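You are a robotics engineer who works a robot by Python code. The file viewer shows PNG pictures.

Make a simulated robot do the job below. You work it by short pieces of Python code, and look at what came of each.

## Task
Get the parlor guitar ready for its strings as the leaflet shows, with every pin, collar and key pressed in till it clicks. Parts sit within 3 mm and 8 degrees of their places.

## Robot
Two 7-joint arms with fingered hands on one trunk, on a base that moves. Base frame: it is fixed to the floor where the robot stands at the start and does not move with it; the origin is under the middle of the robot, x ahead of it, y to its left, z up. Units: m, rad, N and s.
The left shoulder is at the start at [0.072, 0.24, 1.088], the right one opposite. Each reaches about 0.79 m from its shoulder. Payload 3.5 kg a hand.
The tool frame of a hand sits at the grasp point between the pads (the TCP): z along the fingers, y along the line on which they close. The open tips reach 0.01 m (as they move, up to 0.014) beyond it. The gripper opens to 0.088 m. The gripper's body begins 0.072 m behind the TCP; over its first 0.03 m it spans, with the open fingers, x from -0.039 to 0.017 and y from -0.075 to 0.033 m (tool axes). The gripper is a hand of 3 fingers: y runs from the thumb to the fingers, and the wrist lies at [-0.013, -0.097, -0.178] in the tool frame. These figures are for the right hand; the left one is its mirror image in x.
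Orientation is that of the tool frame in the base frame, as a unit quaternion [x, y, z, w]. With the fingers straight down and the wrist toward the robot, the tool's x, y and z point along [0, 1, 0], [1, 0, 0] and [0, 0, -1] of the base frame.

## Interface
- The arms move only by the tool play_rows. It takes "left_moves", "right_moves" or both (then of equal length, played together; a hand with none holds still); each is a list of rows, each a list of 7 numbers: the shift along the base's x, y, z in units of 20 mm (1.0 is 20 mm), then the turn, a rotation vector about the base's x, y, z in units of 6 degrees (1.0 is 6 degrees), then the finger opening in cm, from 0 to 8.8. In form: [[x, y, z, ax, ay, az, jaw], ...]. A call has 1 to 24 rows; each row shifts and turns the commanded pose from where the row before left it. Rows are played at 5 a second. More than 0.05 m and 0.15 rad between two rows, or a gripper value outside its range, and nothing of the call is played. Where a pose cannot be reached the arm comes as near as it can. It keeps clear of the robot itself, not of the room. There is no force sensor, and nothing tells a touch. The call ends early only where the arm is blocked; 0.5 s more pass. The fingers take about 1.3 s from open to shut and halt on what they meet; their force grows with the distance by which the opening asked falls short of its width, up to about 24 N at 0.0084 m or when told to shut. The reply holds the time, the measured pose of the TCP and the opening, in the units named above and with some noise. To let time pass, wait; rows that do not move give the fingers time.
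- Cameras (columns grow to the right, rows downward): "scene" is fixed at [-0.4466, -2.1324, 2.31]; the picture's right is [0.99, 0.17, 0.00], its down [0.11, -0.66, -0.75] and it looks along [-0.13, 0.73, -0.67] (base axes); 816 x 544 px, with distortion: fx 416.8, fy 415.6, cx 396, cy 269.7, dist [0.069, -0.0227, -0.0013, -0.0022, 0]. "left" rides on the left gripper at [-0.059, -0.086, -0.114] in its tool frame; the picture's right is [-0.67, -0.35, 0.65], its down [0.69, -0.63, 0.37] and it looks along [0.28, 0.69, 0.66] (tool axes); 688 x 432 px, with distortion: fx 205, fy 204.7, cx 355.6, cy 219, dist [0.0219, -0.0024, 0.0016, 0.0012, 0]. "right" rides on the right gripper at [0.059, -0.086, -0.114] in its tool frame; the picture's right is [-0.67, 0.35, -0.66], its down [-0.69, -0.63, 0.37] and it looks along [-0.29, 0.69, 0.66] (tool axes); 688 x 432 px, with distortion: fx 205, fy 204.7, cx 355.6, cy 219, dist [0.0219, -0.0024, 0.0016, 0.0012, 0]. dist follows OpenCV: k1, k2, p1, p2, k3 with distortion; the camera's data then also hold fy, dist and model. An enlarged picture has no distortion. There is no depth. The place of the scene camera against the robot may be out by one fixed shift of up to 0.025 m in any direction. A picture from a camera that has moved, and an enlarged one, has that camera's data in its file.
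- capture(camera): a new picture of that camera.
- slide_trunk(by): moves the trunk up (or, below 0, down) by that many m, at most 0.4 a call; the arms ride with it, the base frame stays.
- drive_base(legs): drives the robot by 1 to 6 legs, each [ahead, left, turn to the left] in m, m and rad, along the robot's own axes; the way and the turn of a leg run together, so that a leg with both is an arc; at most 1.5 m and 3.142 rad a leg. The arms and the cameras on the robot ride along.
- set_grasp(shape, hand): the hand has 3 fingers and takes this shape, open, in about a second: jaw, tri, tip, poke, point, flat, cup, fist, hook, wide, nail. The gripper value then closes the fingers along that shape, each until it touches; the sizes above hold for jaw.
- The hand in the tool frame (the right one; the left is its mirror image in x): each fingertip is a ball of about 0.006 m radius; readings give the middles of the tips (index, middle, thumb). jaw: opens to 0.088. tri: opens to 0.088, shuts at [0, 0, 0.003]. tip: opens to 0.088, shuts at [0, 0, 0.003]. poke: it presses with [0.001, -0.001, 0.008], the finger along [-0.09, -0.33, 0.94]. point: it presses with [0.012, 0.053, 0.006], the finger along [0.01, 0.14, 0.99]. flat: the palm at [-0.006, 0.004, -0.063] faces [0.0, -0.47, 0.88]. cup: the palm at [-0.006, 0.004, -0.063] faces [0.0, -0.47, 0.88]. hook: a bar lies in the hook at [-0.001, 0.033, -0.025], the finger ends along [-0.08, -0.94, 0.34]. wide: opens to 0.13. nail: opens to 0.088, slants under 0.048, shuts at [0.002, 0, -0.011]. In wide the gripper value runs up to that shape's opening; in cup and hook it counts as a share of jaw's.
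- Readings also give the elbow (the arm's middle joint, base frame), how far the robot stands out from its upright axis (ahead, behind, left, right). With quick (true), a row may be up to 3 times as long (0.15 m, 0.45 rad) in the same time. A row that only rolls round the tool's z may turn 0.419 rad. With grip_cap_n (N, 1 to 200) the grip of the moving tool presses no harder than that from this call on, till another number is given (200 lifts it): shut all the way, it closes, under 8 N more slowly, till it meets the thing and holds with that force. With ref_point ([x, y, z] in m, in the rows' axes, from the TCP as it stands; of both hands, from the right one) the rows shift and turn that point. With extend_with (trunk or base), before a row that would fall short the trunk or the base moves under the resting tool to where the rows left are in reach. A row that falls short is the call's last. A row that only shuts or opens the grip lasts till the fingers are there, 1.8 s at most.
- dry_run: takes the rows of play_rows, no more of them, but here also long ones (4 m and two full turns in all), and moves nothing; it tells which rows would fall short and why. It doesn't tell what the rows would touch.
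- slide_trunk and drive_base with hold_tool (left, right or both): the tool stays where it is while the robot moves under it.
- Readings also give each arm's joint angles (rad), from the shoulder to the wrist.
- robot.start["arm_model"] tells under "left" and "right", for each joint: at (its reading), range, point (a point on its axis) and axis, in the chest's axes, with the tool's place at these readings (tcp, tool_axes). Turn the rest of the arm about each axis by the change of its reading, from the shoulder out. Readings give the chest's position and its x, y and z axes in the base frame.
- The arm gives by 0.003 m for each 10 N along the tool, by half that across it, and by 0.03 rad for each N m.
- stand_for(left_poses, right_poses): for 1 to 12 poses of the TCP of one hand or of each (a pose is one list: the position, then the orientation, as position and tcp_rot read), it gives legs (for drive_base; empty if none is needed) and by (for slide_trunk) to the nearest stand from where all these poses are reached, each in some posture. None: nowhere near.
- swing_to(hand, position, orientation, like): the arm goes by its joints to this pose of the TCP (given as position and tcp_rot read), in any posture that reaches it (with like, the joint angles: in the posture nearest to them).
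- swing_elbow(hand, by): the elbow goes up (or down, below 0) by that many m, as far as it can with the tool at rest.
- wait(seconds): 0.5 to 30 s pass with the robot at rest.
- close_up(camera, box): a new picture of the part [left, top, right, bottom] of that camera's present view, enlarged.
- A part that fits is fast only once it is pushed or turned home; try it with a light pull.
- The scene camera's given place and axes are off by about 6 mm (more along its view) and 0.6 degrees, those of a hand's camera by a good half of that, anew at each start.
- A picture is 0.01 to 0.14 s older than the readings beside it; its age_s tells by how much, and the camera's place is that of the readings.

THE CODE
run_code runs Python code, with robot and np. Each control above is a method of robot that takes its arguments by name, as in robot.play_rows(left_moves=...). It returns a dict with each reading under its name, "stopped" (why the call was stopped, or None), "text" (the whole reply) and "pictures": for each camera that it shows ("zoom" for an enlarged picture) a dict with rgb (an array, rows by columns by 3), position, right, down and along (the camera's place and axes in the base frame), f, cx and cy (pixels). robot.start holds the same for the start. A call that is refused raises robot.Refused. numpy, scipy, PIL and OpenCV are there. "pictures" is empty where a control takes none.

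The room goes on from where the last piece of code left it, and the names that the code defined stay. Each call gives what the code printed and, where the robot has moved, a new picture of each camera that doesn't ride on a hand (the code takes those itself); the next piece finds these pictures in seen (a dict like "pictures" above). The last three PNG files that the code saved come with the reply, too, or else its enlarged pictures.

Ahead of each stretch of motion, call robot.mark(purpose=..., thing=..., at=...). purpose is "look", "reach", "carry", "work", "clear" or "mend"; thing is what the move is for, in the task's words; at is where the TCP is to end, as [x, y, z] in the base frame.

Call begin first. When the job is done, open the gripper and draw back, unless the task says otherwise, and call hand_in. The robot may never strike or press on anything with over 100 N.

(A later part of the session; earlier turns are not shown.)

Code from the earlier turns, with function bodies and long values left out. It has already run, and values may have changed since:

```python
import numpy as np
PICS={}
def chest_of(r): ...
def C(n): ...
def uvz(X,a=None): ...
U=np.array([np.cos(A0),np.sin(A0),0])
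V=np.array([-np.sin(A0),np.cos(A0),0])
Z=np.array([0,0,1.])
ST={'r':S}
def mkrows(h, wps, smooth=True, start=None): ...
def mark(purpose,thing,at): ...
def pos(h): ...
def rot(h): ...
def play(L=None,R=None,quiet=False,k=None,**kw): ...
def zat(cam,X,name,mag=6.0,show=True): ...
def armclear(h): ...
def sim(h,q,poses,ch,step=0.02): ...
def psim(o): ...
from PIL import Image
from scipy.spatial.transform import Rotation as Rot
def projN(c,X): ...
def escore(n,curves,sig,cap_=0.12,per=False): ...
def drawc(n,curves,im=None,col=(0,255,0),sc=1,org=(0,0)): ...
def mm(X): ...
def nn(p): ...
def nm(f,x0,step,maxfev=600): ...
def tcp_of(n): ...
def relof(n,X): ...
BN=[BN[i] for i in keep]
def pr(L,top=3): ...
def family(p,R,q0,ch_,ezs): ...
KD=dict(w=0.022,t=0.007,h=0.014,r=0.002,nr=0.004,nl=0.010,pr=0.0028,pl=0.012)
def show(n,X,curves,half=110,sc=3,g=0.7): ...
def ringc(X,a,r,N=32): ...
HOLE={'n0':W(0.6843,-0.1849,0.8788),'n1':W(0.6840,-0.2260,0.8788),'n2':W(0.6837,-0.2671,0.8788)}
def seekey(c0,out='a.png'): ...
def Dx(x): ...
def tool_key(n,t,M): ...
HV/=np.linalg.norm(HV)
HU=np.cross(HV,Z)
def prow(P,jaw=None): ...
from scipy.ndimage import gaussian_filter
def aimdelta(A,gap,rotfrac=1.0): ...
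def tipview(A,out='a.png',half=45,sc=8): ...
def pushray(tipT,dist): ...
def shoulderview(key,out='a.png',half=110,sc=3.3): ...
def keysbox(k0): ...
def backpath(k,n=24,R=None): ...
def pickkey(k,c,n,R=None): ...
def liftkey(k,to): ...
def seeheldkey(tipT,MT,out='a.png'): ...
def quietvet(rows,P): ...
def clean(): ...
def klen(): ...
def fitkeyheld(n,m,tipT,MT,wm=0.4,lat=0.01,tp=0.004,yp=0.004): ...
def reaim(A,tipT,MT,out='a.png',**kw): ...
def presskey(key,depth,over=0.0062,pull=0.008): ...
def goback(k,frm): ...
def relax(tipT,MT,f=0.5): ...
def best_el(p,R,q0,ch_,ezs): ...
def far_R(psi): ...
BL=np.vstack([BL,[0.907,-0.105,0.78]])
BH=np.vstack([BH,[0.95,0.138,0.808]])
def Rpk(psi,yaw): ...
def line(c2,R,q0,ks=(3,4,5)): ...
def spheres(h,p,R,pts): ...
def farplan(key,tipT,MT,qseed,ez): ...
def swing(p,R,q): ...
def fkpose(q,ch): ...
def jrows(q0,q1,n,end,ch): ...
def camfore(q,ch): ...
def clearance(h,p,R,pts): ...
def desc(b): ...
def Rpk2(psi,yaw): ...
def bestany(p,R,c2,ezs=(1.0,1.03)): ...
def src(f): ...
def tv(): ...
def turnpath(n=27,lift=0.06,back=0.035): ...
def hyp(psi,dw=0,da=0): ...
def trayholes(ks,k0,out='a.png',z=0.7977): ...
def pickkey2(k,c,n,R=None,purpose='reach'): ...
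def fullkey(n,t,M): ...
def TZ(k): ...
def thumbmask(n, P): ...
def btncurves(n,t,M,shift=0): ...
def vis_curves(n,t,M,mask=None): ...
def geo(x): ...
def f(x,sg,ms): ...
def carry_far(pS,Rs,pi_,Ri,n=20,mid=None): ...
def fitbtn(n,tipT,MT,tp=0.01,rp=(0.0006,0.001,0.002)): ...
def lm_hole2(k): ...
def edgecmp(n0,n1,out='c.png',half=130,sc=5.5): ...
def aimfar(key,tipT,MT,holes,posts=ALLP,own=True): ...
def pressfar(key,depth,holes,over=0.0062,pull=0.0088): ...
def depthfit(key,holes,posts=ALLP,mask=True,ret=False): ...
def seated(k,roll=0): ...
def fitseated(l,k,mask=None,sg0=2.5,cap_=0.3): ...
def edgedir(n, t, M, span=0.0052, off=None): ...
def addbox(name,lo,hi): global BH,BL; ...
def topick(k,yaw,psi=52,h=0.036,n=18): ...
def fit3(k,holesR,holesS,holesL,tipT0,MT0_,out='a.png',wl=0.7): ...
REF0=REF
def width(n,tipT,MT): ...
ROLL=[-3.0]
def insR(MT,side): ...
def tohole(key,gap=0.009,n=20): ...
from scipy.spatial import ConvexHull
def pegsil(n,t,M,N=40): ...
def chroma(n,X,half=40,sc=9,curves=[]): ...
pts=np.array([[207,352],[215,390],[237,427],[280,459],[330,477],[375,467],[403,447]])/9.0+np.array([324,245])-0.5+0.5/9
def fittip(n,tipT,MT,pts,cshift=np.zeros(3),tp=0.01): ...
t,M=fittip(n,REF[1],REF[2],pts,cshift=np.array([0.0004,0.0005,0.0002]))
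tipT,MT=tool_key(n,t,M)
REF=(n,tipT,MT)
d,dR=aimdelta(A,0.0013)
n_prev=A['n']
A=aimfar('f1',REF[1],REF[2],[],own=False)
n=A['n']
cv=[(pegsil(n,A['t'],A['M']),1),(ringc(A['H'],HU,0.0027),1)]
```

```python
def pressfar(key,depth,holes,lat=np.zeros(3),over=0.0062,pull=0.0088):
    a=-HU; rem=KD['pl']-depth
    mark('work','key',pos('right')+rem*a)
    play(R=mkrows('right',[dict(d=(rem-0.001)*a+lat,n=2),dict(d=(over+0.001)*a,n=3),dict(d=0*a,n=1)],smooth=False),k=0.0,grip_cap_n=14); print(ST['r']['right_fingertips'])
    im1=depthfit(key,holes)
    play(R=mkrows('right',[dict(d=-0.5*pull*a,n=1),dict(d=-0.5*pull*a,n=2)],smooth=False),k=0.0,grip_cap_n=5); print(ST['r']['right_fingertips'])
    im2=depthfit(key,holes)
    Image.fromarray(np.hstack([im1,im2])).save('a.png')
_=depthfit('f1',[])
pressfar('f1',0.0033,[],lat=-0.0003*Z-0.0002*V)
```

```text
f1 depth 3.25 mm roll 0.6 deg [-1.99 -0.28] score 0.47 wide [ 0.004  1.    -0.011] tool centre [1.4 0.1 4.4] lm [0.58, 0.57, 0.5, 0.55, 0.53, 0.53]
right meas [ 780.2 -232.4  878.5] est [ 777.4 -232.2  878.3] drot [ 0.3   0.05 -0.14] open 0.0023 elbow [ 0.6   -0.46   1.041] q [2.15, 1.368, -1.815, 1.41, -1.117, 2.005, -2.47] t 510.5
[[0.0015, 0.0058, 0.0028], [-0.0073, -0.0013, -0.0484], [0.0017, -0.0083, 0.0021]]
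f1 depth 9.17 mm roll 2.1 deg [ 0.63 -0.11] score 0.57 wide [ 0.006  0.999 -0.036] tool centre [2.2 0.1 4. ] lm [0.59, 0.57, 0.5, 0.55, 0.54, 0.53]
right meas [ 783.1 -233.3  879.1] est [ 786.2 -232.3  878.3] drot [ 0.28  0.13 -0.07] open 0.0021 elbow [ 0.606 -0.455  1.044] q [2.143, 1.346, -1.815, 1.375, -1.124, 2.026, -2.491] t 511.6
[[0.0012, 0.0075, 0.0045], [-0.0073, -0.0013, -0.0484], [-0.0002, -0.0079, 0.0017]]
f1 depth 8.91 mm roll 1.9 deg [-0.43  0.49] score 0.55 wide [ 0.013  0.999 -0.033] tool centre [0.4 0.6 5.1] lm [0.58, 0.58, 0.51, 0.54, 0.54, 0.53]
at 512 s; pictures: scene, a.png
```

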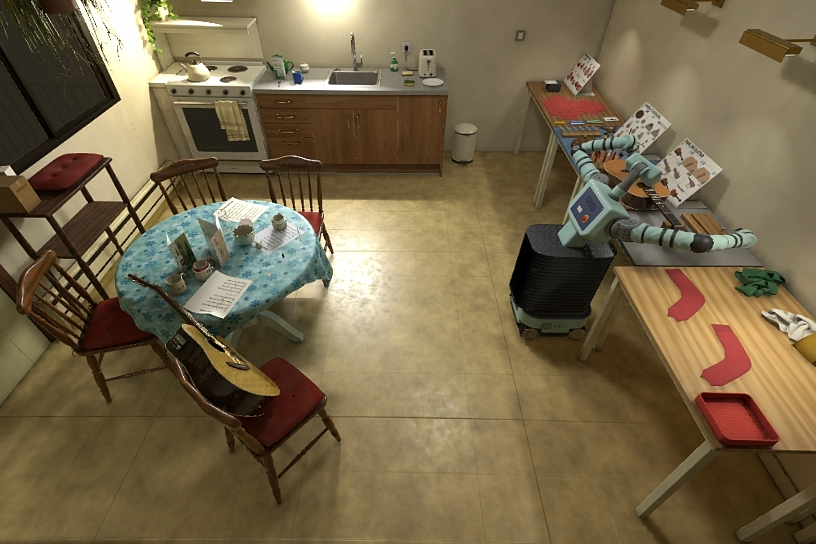

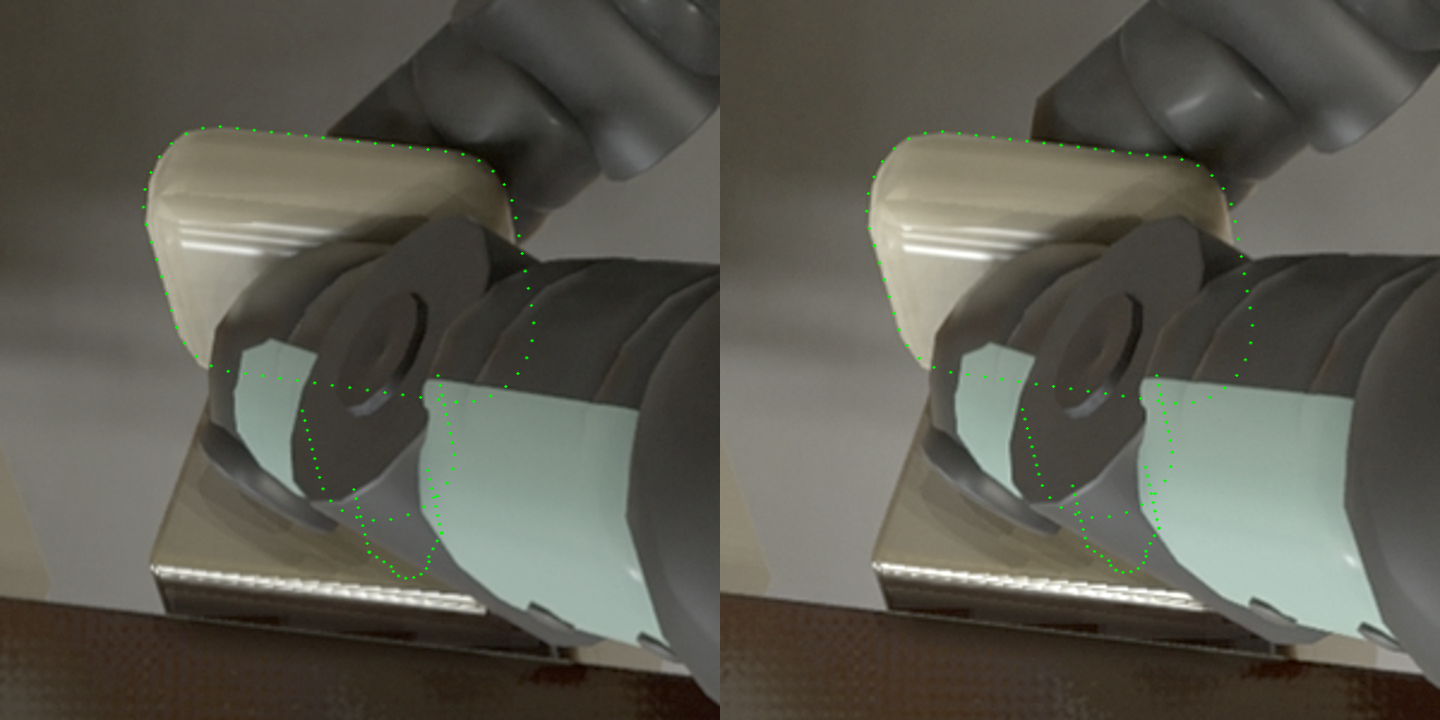

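```python
mark('clear','key',pos('right')-0.028*rot('right').apply([0,0,1.0]))
tz=rot('right').apply([0,0,1.0])
play(R=mkrows('right',[dict(d=0*Z,jaw=2.0,n=1)],smooth=False),k=0.2,grip_cap_n=7,quiet=True)
play(R=mkrows('right',[dict(d=-0.026*tz+0.004*U,n=2)],smooth=False),k=0.2)
im=depthfit('f1',['f2'],mask=False)
n=nn('r'); zat('right',HOLE['f1']+0.012*HU+0.02*HV,n,mag=6,show=False)
Image.fromarray(np.hstack([show(n,HOLE['f1']+0.012*HU+0.02*HV,[],half=215,sc=360/215),im])).save('a.png')
addbox('keyf1',[0.764,-0.238,0.872],[0.791,-0.215,0.883])
i=BN.index('keys'); BL[i][2]=0.7; BH[i][2]=0.71
ch=chest_of(ST['r']); q0=np.array(ST['r']['right_joint angles'])
for yaw in (0,4,8):
    P,hv,R=topick(4,yaw); print('yaw',yaw); o=sim('right',q0,P+[(hv-0.036*Z,R)],ch); psim(o[-2:])
    for b in family(hv-0.036*Z,R,o[-1][4],ch,[1.0,1.01,1.02,1.03]): pr([b])
```

```text
right meas [ 804.5 -253.8  880. ] est [ 805.7 -252.9  881.6] drot [ 0.14  0.09 -0.02] open 0.0217 elbow [ 0.613 -0.447  1.04 ] q [2.138, 1.295, -1.84, 1.211, -1.196, 2.164, -2.642] t 513.9
f1 depth 12.51 mm roll 0.1 deg [-1.49 -2.33] score 0.29 wide [-0.018  1.     0.017] tool centre [-5.8  1.9 37.6] lm [0.59, 0.56, 0.29, 0.35, 0.38, 0.31]
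yaw 0
  err   0.0 clr   29 fore/neck      margin 0.33 minq6 1.62 q [ 2.27  0.09 -2.23  0.52 -2.16  1.62 -0.76] elbow [ 0.67 -0.11  1.  ]
  err   0.0 clr    3 fore/neck      margin 0.32 minq6 1.59 q [ 2.2   0.06 -2.24  0.49 -2.18  1.59 -0.71] elbow [ 0.67 -0.11  0.97]
   clr    3 fore/neck    mg 0.01 q [ 2.25  0.   -2.56  0.48 -1.81  1.49 -0.67] el [ 0.67 -0.1   0.98]
   clr    3 fore/neck    mg 0.01 q [ 2.25  0.   -2.56  0.48 -1.81  1.49 -0.67] el [ 0.67 -0.1   0.98]
   clr    3 fore/neck    mg 0.01 q [ 2.25  0.   -2.56  0.48 -1.81  1.49 -0.67] el [ 0.67 -0.1   0.98]
   clr    3 fore/neck    mg 0.01 q [ 2.25  0.   -2.56  0.48 -1.81  1.49 -0.67] el [ 0.67 -0.1   0.98]
yaw 4
  err   0.0 clr   35 cam/forearm    margin 0.36 minq6 1.56 q [ 2.32  0.17 -2.21  0.7  -2.19  1.56 -0.68] elbow [ 0.68 -0.13  1.02]
  err   0.0 clr   13 fore/neck      margin 0.35 minq6 1.53 q [ 2.25  0.15 -2.22  0.68 -2.22  1.53 -0.62] elbow [ 0.68 -0.13  1.  ]
   clr   13 fore/neck    mg 0.24 q [ 2.28  0.12 -2.32  0.68 -2.09  1.48 -0.6 ] el [ 0.68 -0.12  1.  ]
   clr   14 fore/neck    mg 0.01 q [ 2.33  0.06 -2.56  0.67 -1.81  1.37 -0.56] el [ 0.67 -0.11  1.01]
   clr   14 fore/neck    mg 0.01 q [ 2.33  0.06 -2.56  0.67 -1.81  1.37 -0.56] el [ 0.67 -0.11  1.01]
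   clr   14 fore/neck    mg 0.01 q [ 2.33  0.06 -2.56  0.67 -1.81  1.37 -0.56] el [ 0.67 -0.11  1.01]
yaw 8
  err   0.0 clr   35 cam/forearm    margin 0.38 minq6 1.50 q [ 2.34  0.24 -2.19  0.83 -2.23  1.5  -0.62] elbow [ 0.68 -0.15  1.03]
  err   0.0 clr   18 fore/neck      margin 0.37 minq6 1.47 q [ 2.28  0.21 -2.2   0.81 -2.25  1.47 -0.56] elbow [ 0.68 -0.15  1.01]
   clr   15 fore/neck    mg 0.43 q [ 2.22  0.25 -2.04  0.81 -2.44  1.56 -0.62] el [ 0.69 -0.16  1.  ]
   clr   18 fore/neck    mg 0.37 q [ 2.28  0.21 -2.2   0.81 -2.26  1.47 -0.56] el [ 0.68 -0.15  1.01]
   clr   21 pip/trays    mg 0.16 q [ 2.34  0.15 -2.4   0.8  -2.01  1.36 -0.51] el [ 0.68 -0.13  1.02]
   clr   21 pip/trays    mg 0.01 q [ 2.38  0.1  -2.56  0.8  -1.82  1.27 -0.48] el [ 0.67 -0.12  1.02]
at 514 s; pictures: scene, a.png
```

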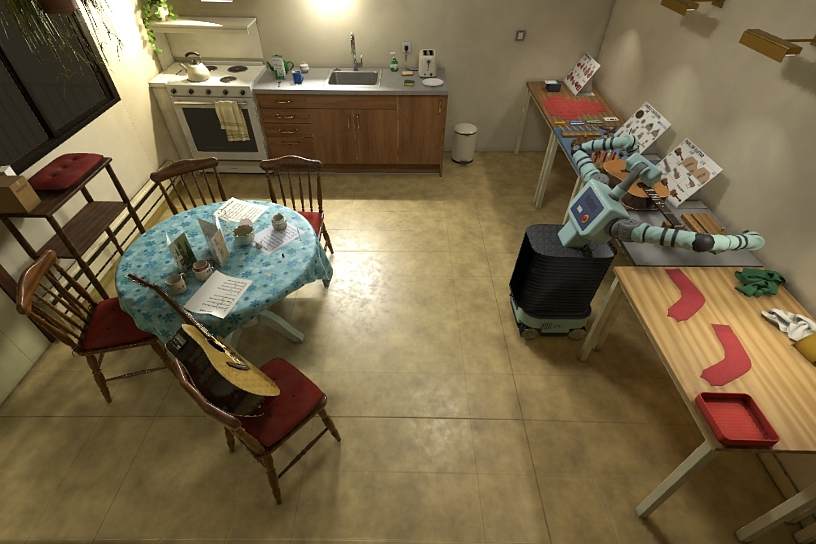

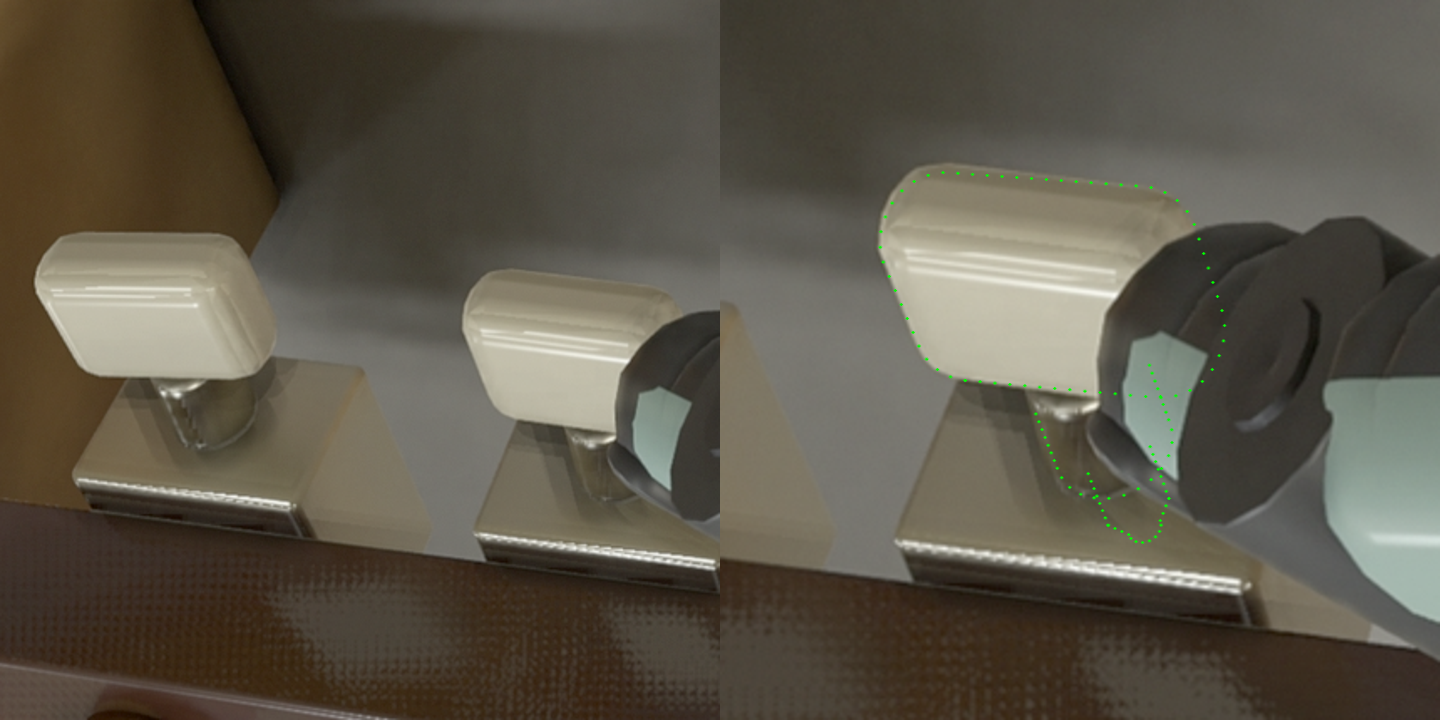

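```python
ODO=0.0003*U-0.0005*V-0.0015*Z
P,hv,R4=topick(4,6,n=19); rows=prow(P,2.0)
if quietvet(rows,P):
    mark('reach','key',hv-0.036*Z)
    r=play(R=rows,k=0.6); print(r['stopped'],armclear('right'))
    cK,nK=trayholes([2,3,5],4); print(mm(cK),np.round(relof(nK,cK)*1000,1),mm(tcp_of(nK)[0]))
    q1=np.array(r['right_joint angles']); psim(sim('right',q1,[(hv-0.036*Z,R4)],chest_of(r)))
```

```text
min clr (np.float64(0.03526995461490456), 'cam/forearm') min margin 0.37 max err 0.2 step 25.2 6.4
  err   0.2 clr   35 cam/forearm    margin 0.37 minq6 1.53 q [ 2.33  0.21 -2.19  0.78 -2.21  1.53 -0.64] elbow [ 0.68 -0.14  1.03]
every row is in reach
right meas [1046.8  -41.1  851.3] est [1045.9  -41.2  851.6] drot [-0.06  0.06  0.06] open 0.0217 elbow [ 0.674 -0.144  1.034] q [2.372, 0.227, -2.225, 0.826, -2.178, 1.522, -0.621] t 518.6
None (np.float64(0.035406348946432), 'cam/forearm')
shift [ 0.  -0.5  0.2] yaw mrad -4.3 res [ 0.  -0.2  0.1  0.3 -0.1 -0.1] [np.float64(0.92), np.float64(0.94), np.float64(0.92)]
[1050.4  -39.6  814.6] [-27.3  -0.5  26.7] [1046.3  -40.6  852.6]
  err   0.0 clr   17 fore/neck      margin 0.33 minq6 1.49 q [ 2.29  0.19 -2.24  0.78 -2.2   1.49 -0.57] elbow [ 0.68 -0.14  1.01]
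at 519 s; pictures: scene, a.png
```

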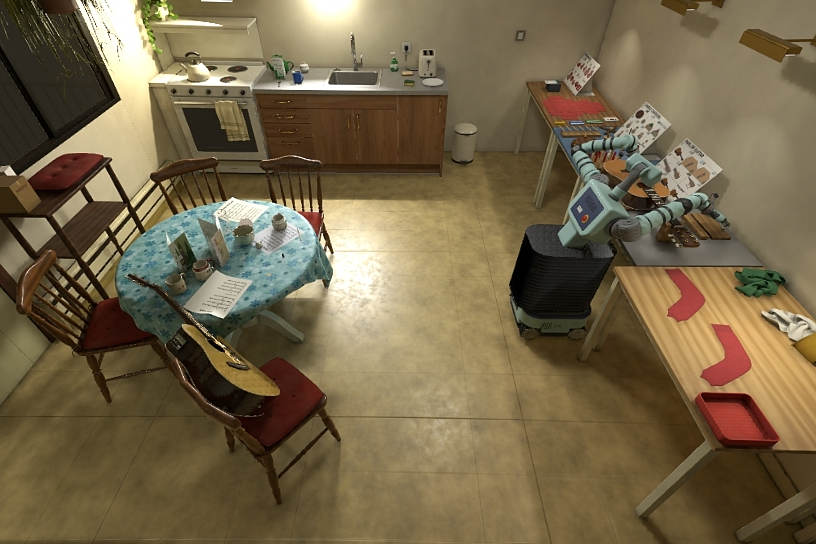

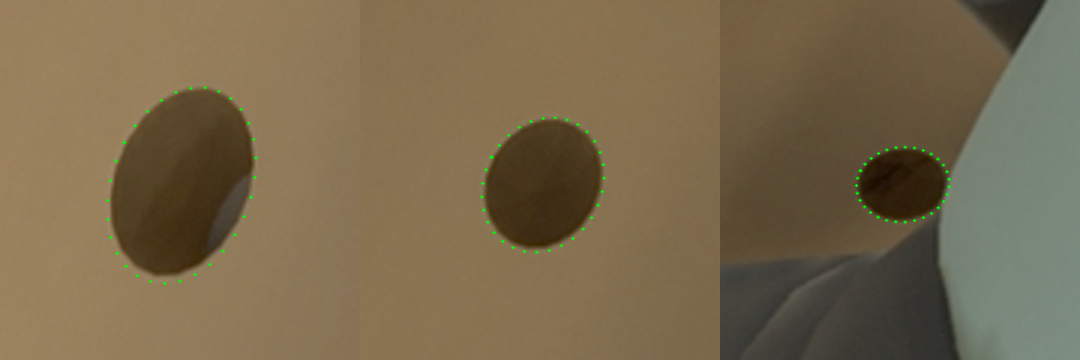

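```python
GK=np.array([-0.0005,0.0,0.0062])
pickkey2(4,cK,nK,R4)
c,M,n,m=seekey(cK)
```

```text
[ -0.4   0.5 -33.8] [ -0.7   1.3 -32.4]
right meas [1044.7  -41.5  817.3] est [1046.   -40.6  817.6] drot [-0.06  0.06  0.06] open 0.0217 elbow [ 0.682 -0.145  1.011] q [2.29, 0.229, -2.154, 0.82, -2.302, 1.548, -0.59] t 519.7
(np.float64(0.02199080797132942), 'fore/neck')
key [1051.4  -41.   810.7] yaw 0.3 score 0.62 tool [-2.6  0.5  9.4] pic tcp [1045.6  -41.1  818.6]
at 520 s; pictures: scene, a.png
```

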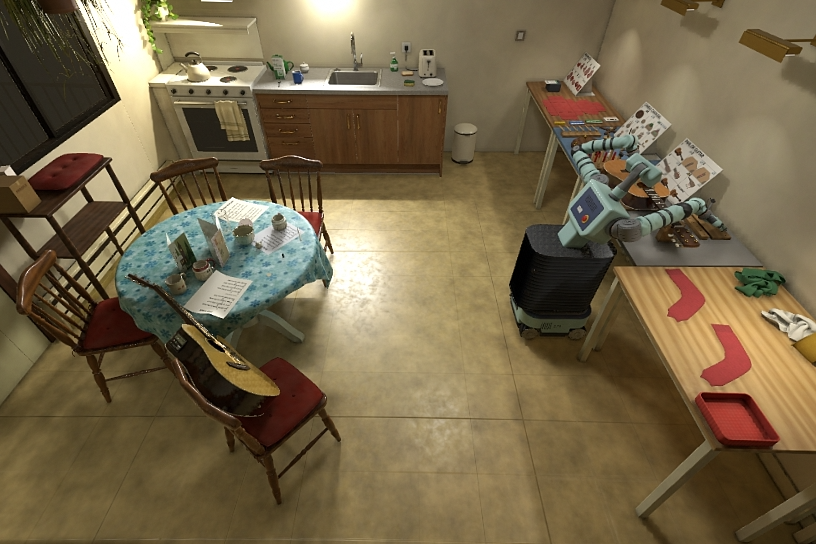

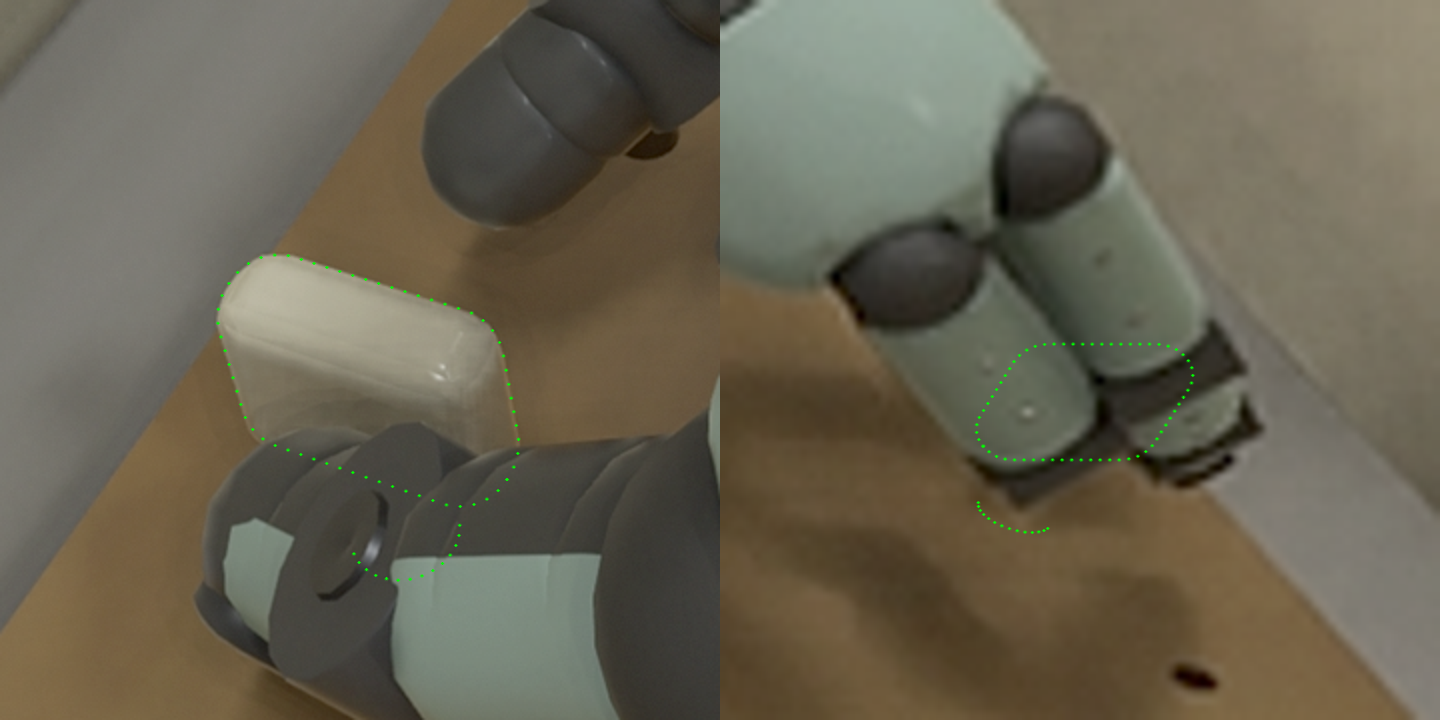

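```python
play(R=mkrows('right',[dict(d=-0.0012*Z,n=1)],smooth=False),k=0.1,quiet=True)
liftkey(4,'f2'); THS=np.array([0,0.0])
REF1=REF
REF=fit3(4,[2,3,4],[3,4,5],[3,4,5],REF0[1]+0.001*REF0[2][:,2]+0.001*REF0[2][:,0],REF0[2])
```

```text
right meas [1044.4  -40.6  816.3] est [1045.7  -40.7  816.4] drot [-0.04  0.05  0.05] open 0.0073 elbow [ 0.683 -0.145  1.011] q [2.286, 0.225, -2.154, 0.817, -2.302, 1.546, -0.59] t 521.7
[[0.0024, 0.0071, 0.0033], [-0.0072, -0.0028, -0.0427], [-0.0001, -0.0079, 0.0018]] 0.0073
right meas [1044.9  -42.   846.6] est [1045.6  -40.7  846.4] drot [-0.14  0.2  -0.01] open 0.0074 elbow [ 0.678 -0.151  1.029] q [2.34, 0.25, -2.147, 0.834, -2.279, 1.566, -0.635] t 522.9
[[0.0024, 0.0071, 0.0033], [-0.0065, -0.0013, -0.0494], [-0.0001, -0.0079, 0.0018]] 0.0074
shift [-1.   0.3  0.1] yaw mrad -3.2 res [ 0.1 -0.   0.  -0.  -0.1  0. ] [np.float64(0.93), np.float64(0.94), np.float64(0.92)]
scene 3 [0.1 0.1 0.3] 0.63
scene 4 [0.1 0.1 0.3] 0.59
scene 5 [-0.1  0.4  0.3] 0.52
left 3 [-0.3  0.6 -1.1] 0.57
left 4 [-0.3  0.6 -1.3] 0.6
left 5 [-0.4  0.5 -1.4] 0.6
2.199 [-0.61  0.22 -0.94 -0.31  0.63 -0.55]
2.199 [-0.61  0.22 -0.94 -0.3   0.64 -0.56]
2.199 [-0.61  0.22 -0.93 -0.3   0.63 -0.56]
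2.199 [-0.62  0.22 -0.94 -0.3   0.64 -0.56]
2.199 [-0.61  0.22 -0.94 -0.31  0.63 -0.54]
[-19.1   1.2  20.5] [[ 0.626  0.077 -0.776]
 [-0.068  0.997  0.044]
 [ 0.777  0.025  0.629]] centre [1.  0.  4.2]
at 523 s; pictures: scene, a.png
```

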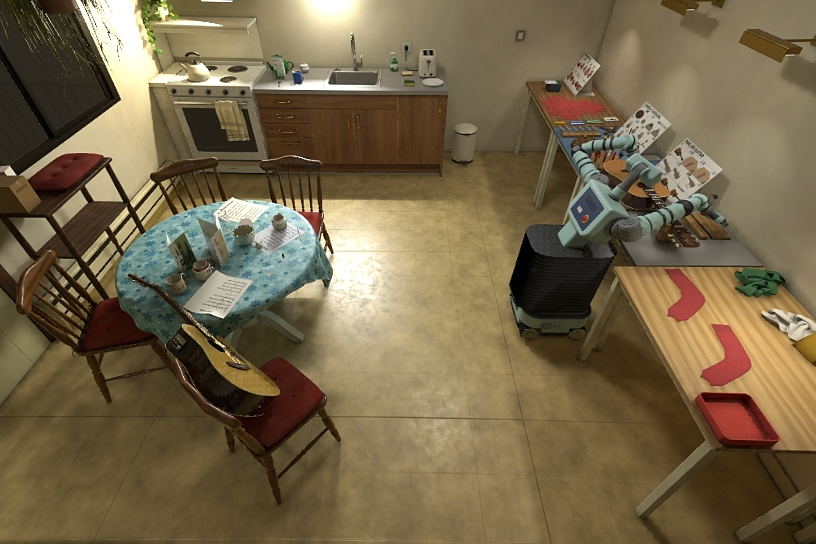

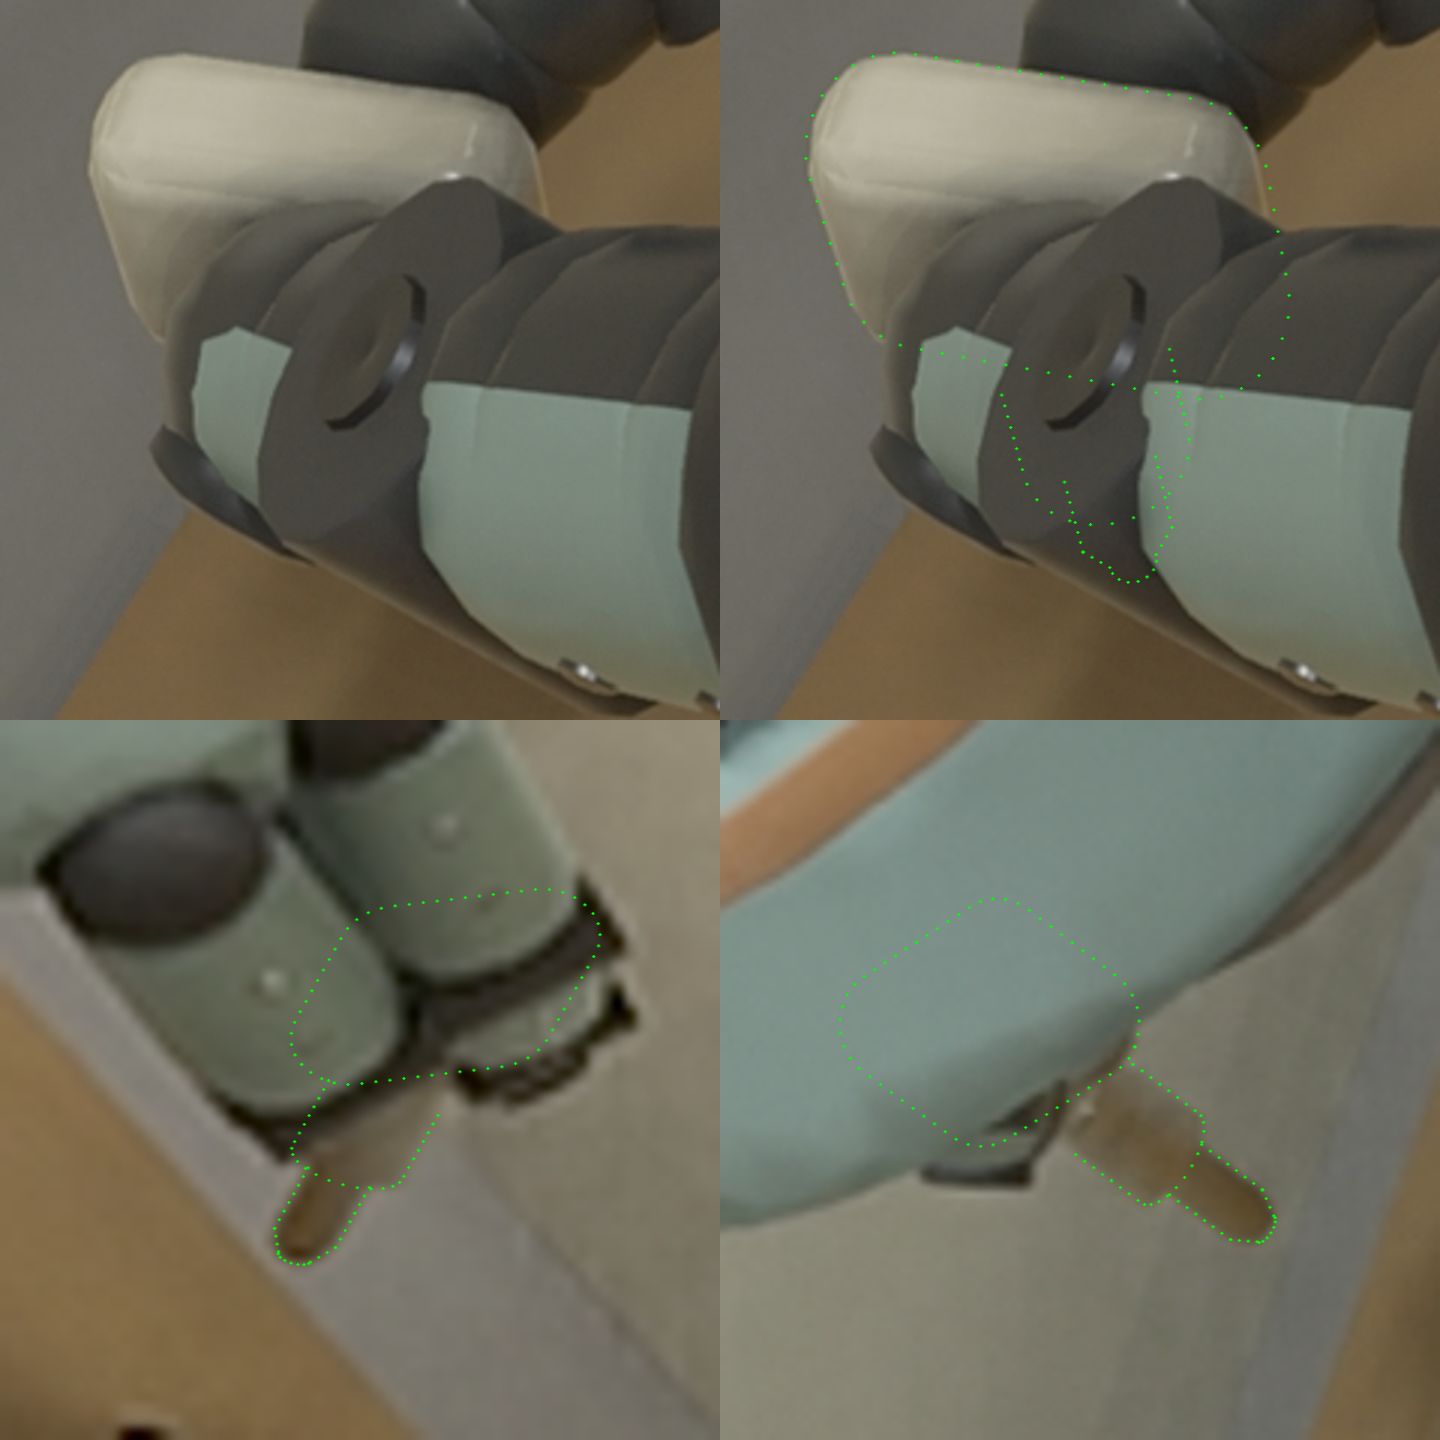

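```python
ROLL[0]=-2.0
P,pi_,Ri=tohole('f2',n=21); rows=prow(P,0.0)
psim(sim('right',np.array(ST['r']['right_joint angles']),P+[(pi_-0.024*HU,Ri),(pi_-0.016*HU-0.026*Ri.apply([0,0,1.0])+0.004*U,Ri)],chest_of(ST['r']))[-3:])
if quietvet(rows,P):
    mark('carry','key',pi_-0.009*HU)
    r=play(R=rows,k=0.5,grip_cap_n=7); print(r['stopped'],armclear('right'),r['right_fingertips'])
    A=aimfar('f2',REF[1],REF[2],[]); edgecmp(REF[0],A['n'],half=130,sc=3.5)
```

```text
err   0.2 clr   26 mcp/wood       margin 0.20 minq6 2.32 q [ 2.1   1.28 -1.84  1.12 -1.26  2.32 -2.8 ] elbow [ 0.63 -0.44  1.03]
  err   0.0 clr   21 pip/head       margin 0.26 minq6 2.23 q [ 2.1   1.37 -1.82  1.28 -1.22  2.23 -2.69] elbow [ 0.6  -0.46  1.03]
  err   0.1 clr   26 mcp/wood       margin 0.07 minq6 2.32 q [ 2.1   1.27 -1.88  1.04 -1.33  2.43 -2.93] elbow [ 0.63 -0.44  1.03]
min clr (np.float64(0.02571893629329699), 'mcp/wood') min margin 0.16 max err 0.2 step 23.8 6.3
  err   0.2 clr   26 mcp/wood       margin 0.20 minq6 2.32 q [ 2.1   1.28 -1.84  1.12 -1.26  2.32 -2.8 ] elbow [ 0.63 -0.44  1.03]
every row is in reach
right meas [ 801.5 -274.1  877.9] est [ 801.9 -272.5  877.2] drot [-0.14 -0.21 -0.2 ] open 0.0052 elbow [ 0.62  -0.447  1.027] q [2.087, 1.3, -1.806, 1.143, -1.286, 2.328, -2.782] t 527.9
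None (np.float64(0.02981626626800772), 'mcp/wood') [[0.0009, 0.0073, 0.0034], [-0.0065, -0.0013, -0.0494], [-0.0001, -0.0079, 0.0018]]
hole shift [ 1.  -0.  -1.6] rot mrad [0.2 1.3 0.4] res [-0.2  0.2 -0.  -0.1 -0.3 -0.   0.  -0.   0.2 -0.1  0.3  0.1] sd [0.71 0.24 0.26]
own hole [ 0.1  0.  -0.1] 0.95 22
hole shift [ 1.2 -0.1 -1.6] rot mrad [0.7 1.5 1.1] res [-0.1  0.2 -0.1 -0.1 -0.4 -0.2  0.   0.2  0.1 -0.   0.   0.1  0.2 -0.1] sd [0.5  0.11 0.25]
button fit [ 0.14  0.05  0.63  2.49 -0.84  0.48] 0.53 lm [0.65, 0.64, 0.56, 0.54, 0.55, 0.52]
HOLE-TIP [-10.1   0.7  -0.6] axis [-1.     0.013 -0.002] wide [ 0.013  0.999 -0.037] HU [ 1.    -0.007 -0.002]
at 528 s; pictures: scene, lm.png, a.png, c.png
```

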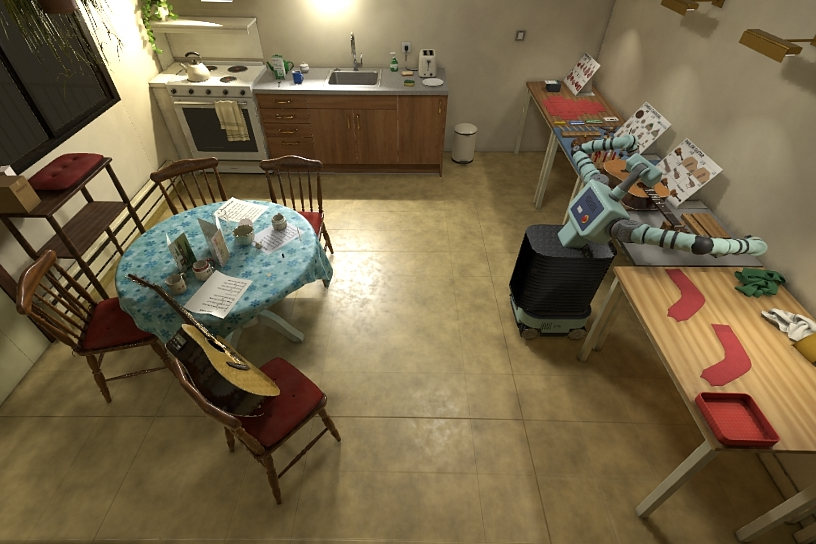

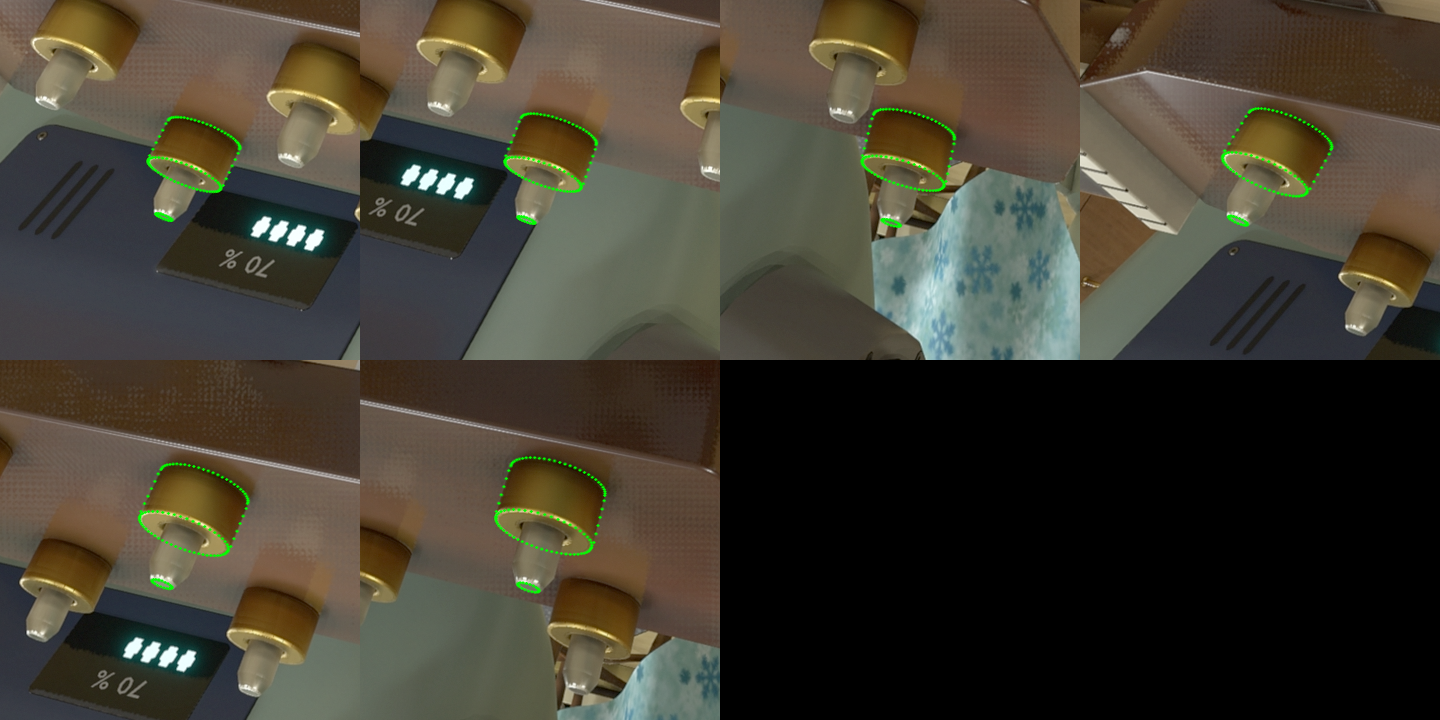

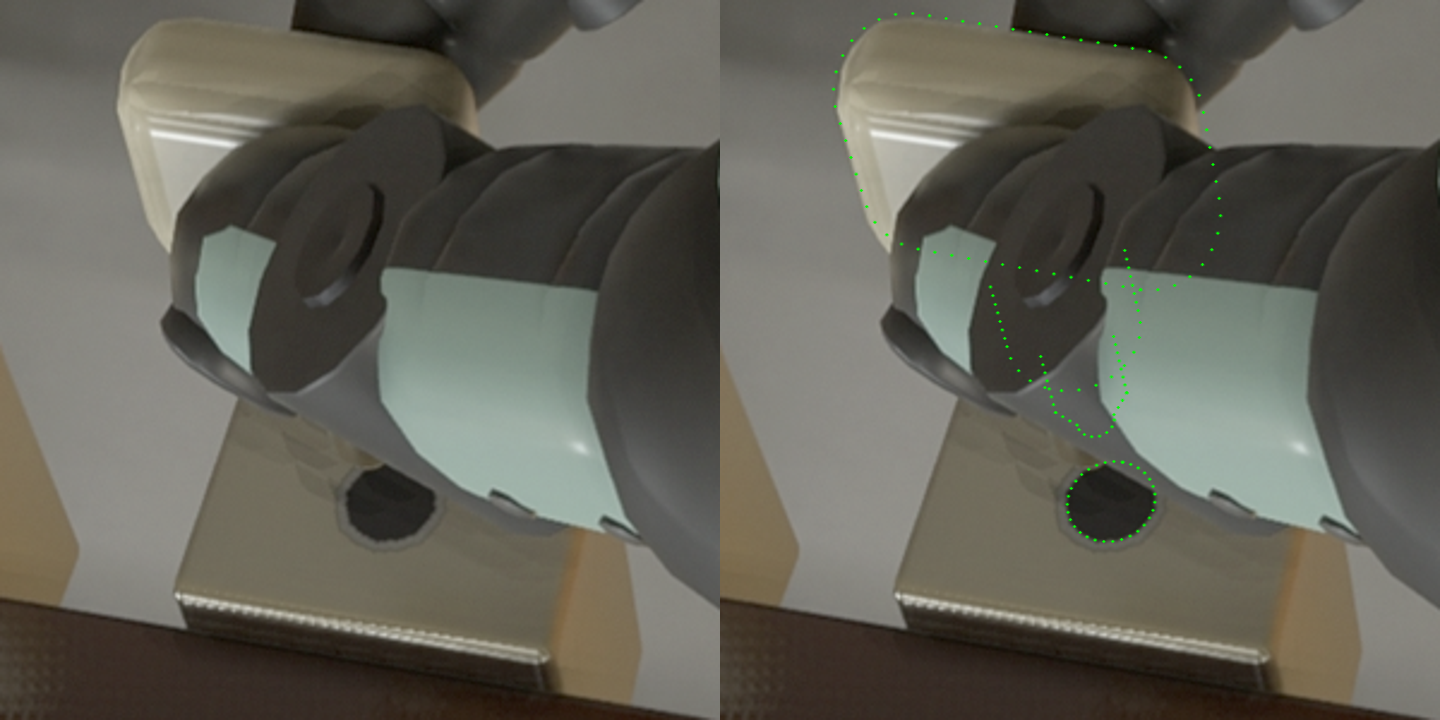

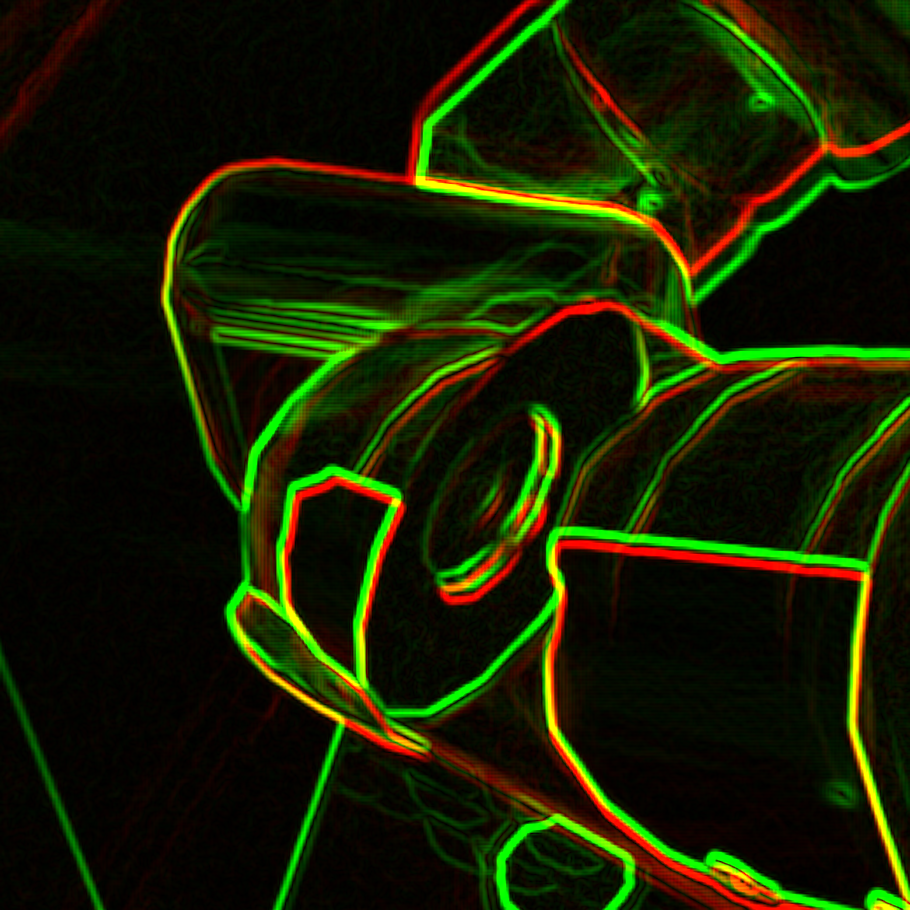

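```python
n=A['n']; Xv=A['t']+0.0012*Z
Image.fromarray(np.hstack([show(n,Xv,[],half=40,sc=9,g=0.8),chroma(n,Xv)])).save('a.png')
uv=projN(C(n),Xv); org=np.array([int(uv[0])-40,int(uv[1])-40]); print(org)
```

```text
[310 233]
at 528 s; pictures: a.png
```

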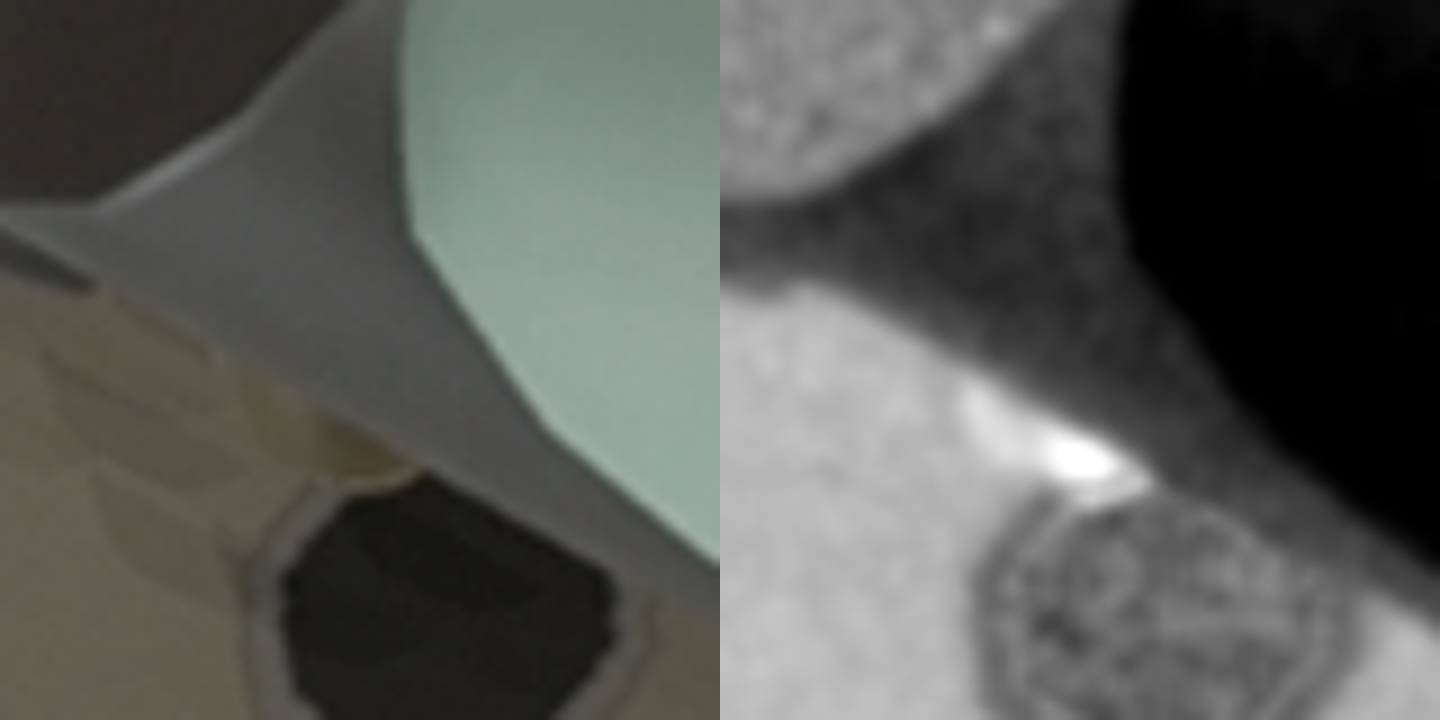

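```python
pts=np.array([[235,385],[245,425],[272,460],[320,483],[360,492],[395,486],[420,472]])/9.0+org-0.5+0.5/9
THS=np.array([0,0.0])
t,M=fittip(n,REF[1],REF[2],pts,cshift=np.array([-0.0003,0.0001,0.0003]))
tipT,MT=tool_key(n,t,M); print(np.round(tipT*1000,1),'centre',np.round((tipT-klen()*MT[:,2])*1000,1),np.round(MT,3)); print('HOLE-TIP',mm(A['H']-t),np.round(uvz(M[:,2]),3),np.round(uvz(M[:,0]),3))
cv=[(pegsil(n,t,M),1),(btncurves(n,t,M),1)]
Image.fromarray(np.hstack([show(n,Xv,cv,half=40,sc=9,g=0.8),show(n,t-0.018*M[:,2],cv,half=120,sc=3)])).save('a.png')
A.update(t=t,M=M,tipT=tipT,MT=MT); d,dR=aimdelta(A,0.0013); print(mm(d),np.degrees(uvz(dR.as_rotvec())).round(2))
psim(sim('right',np.array(ST['r']['right_joint angles']),[(pos('right')+d,dR*rot('right')),(pos('right')+d-0.016*HU,dR*rot('right'))],chest_of(ST['r'])))
```

```text
[ 0.09 -0.05  0.18  2.4  -0.63  0.28] 0.53 [0.7 0.1 0.6 0.7 0.1 0.3 0.6]
[-19.9  -0.6  20.5] centre [0.6 0.1 4.7] [[ 0.611  0.015 -0.791]
 [-0.059  0.998 -0.027]
 [ 0.789  0.063  0.611]]
HOLE-TIP [-9.6  1.  -2.4] [-0.997 -0.002  0.071] [-0.006  0.999 -0.045]
[-8.3  0.7 -0.5] [ 0.56 -4.06 -0.65]
  err   0.0 clr   28 mcp/wood       margin 0.31 minq6 2.18 q [ 2.07  1.36 -1.76  1.24 -1.23  2.18 -2.69] elbow [ 0.61 -0.46  1.03]
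  err   0.0 clr   22 pip/head       margin 0.37 minq6 2.13 q [ 2.07  1.42 -1.75  1.34 -1.21  2.13 -2.63] elbow [ 0.59 -0.47  1.03]
at 528 s; pictures: a.png
```

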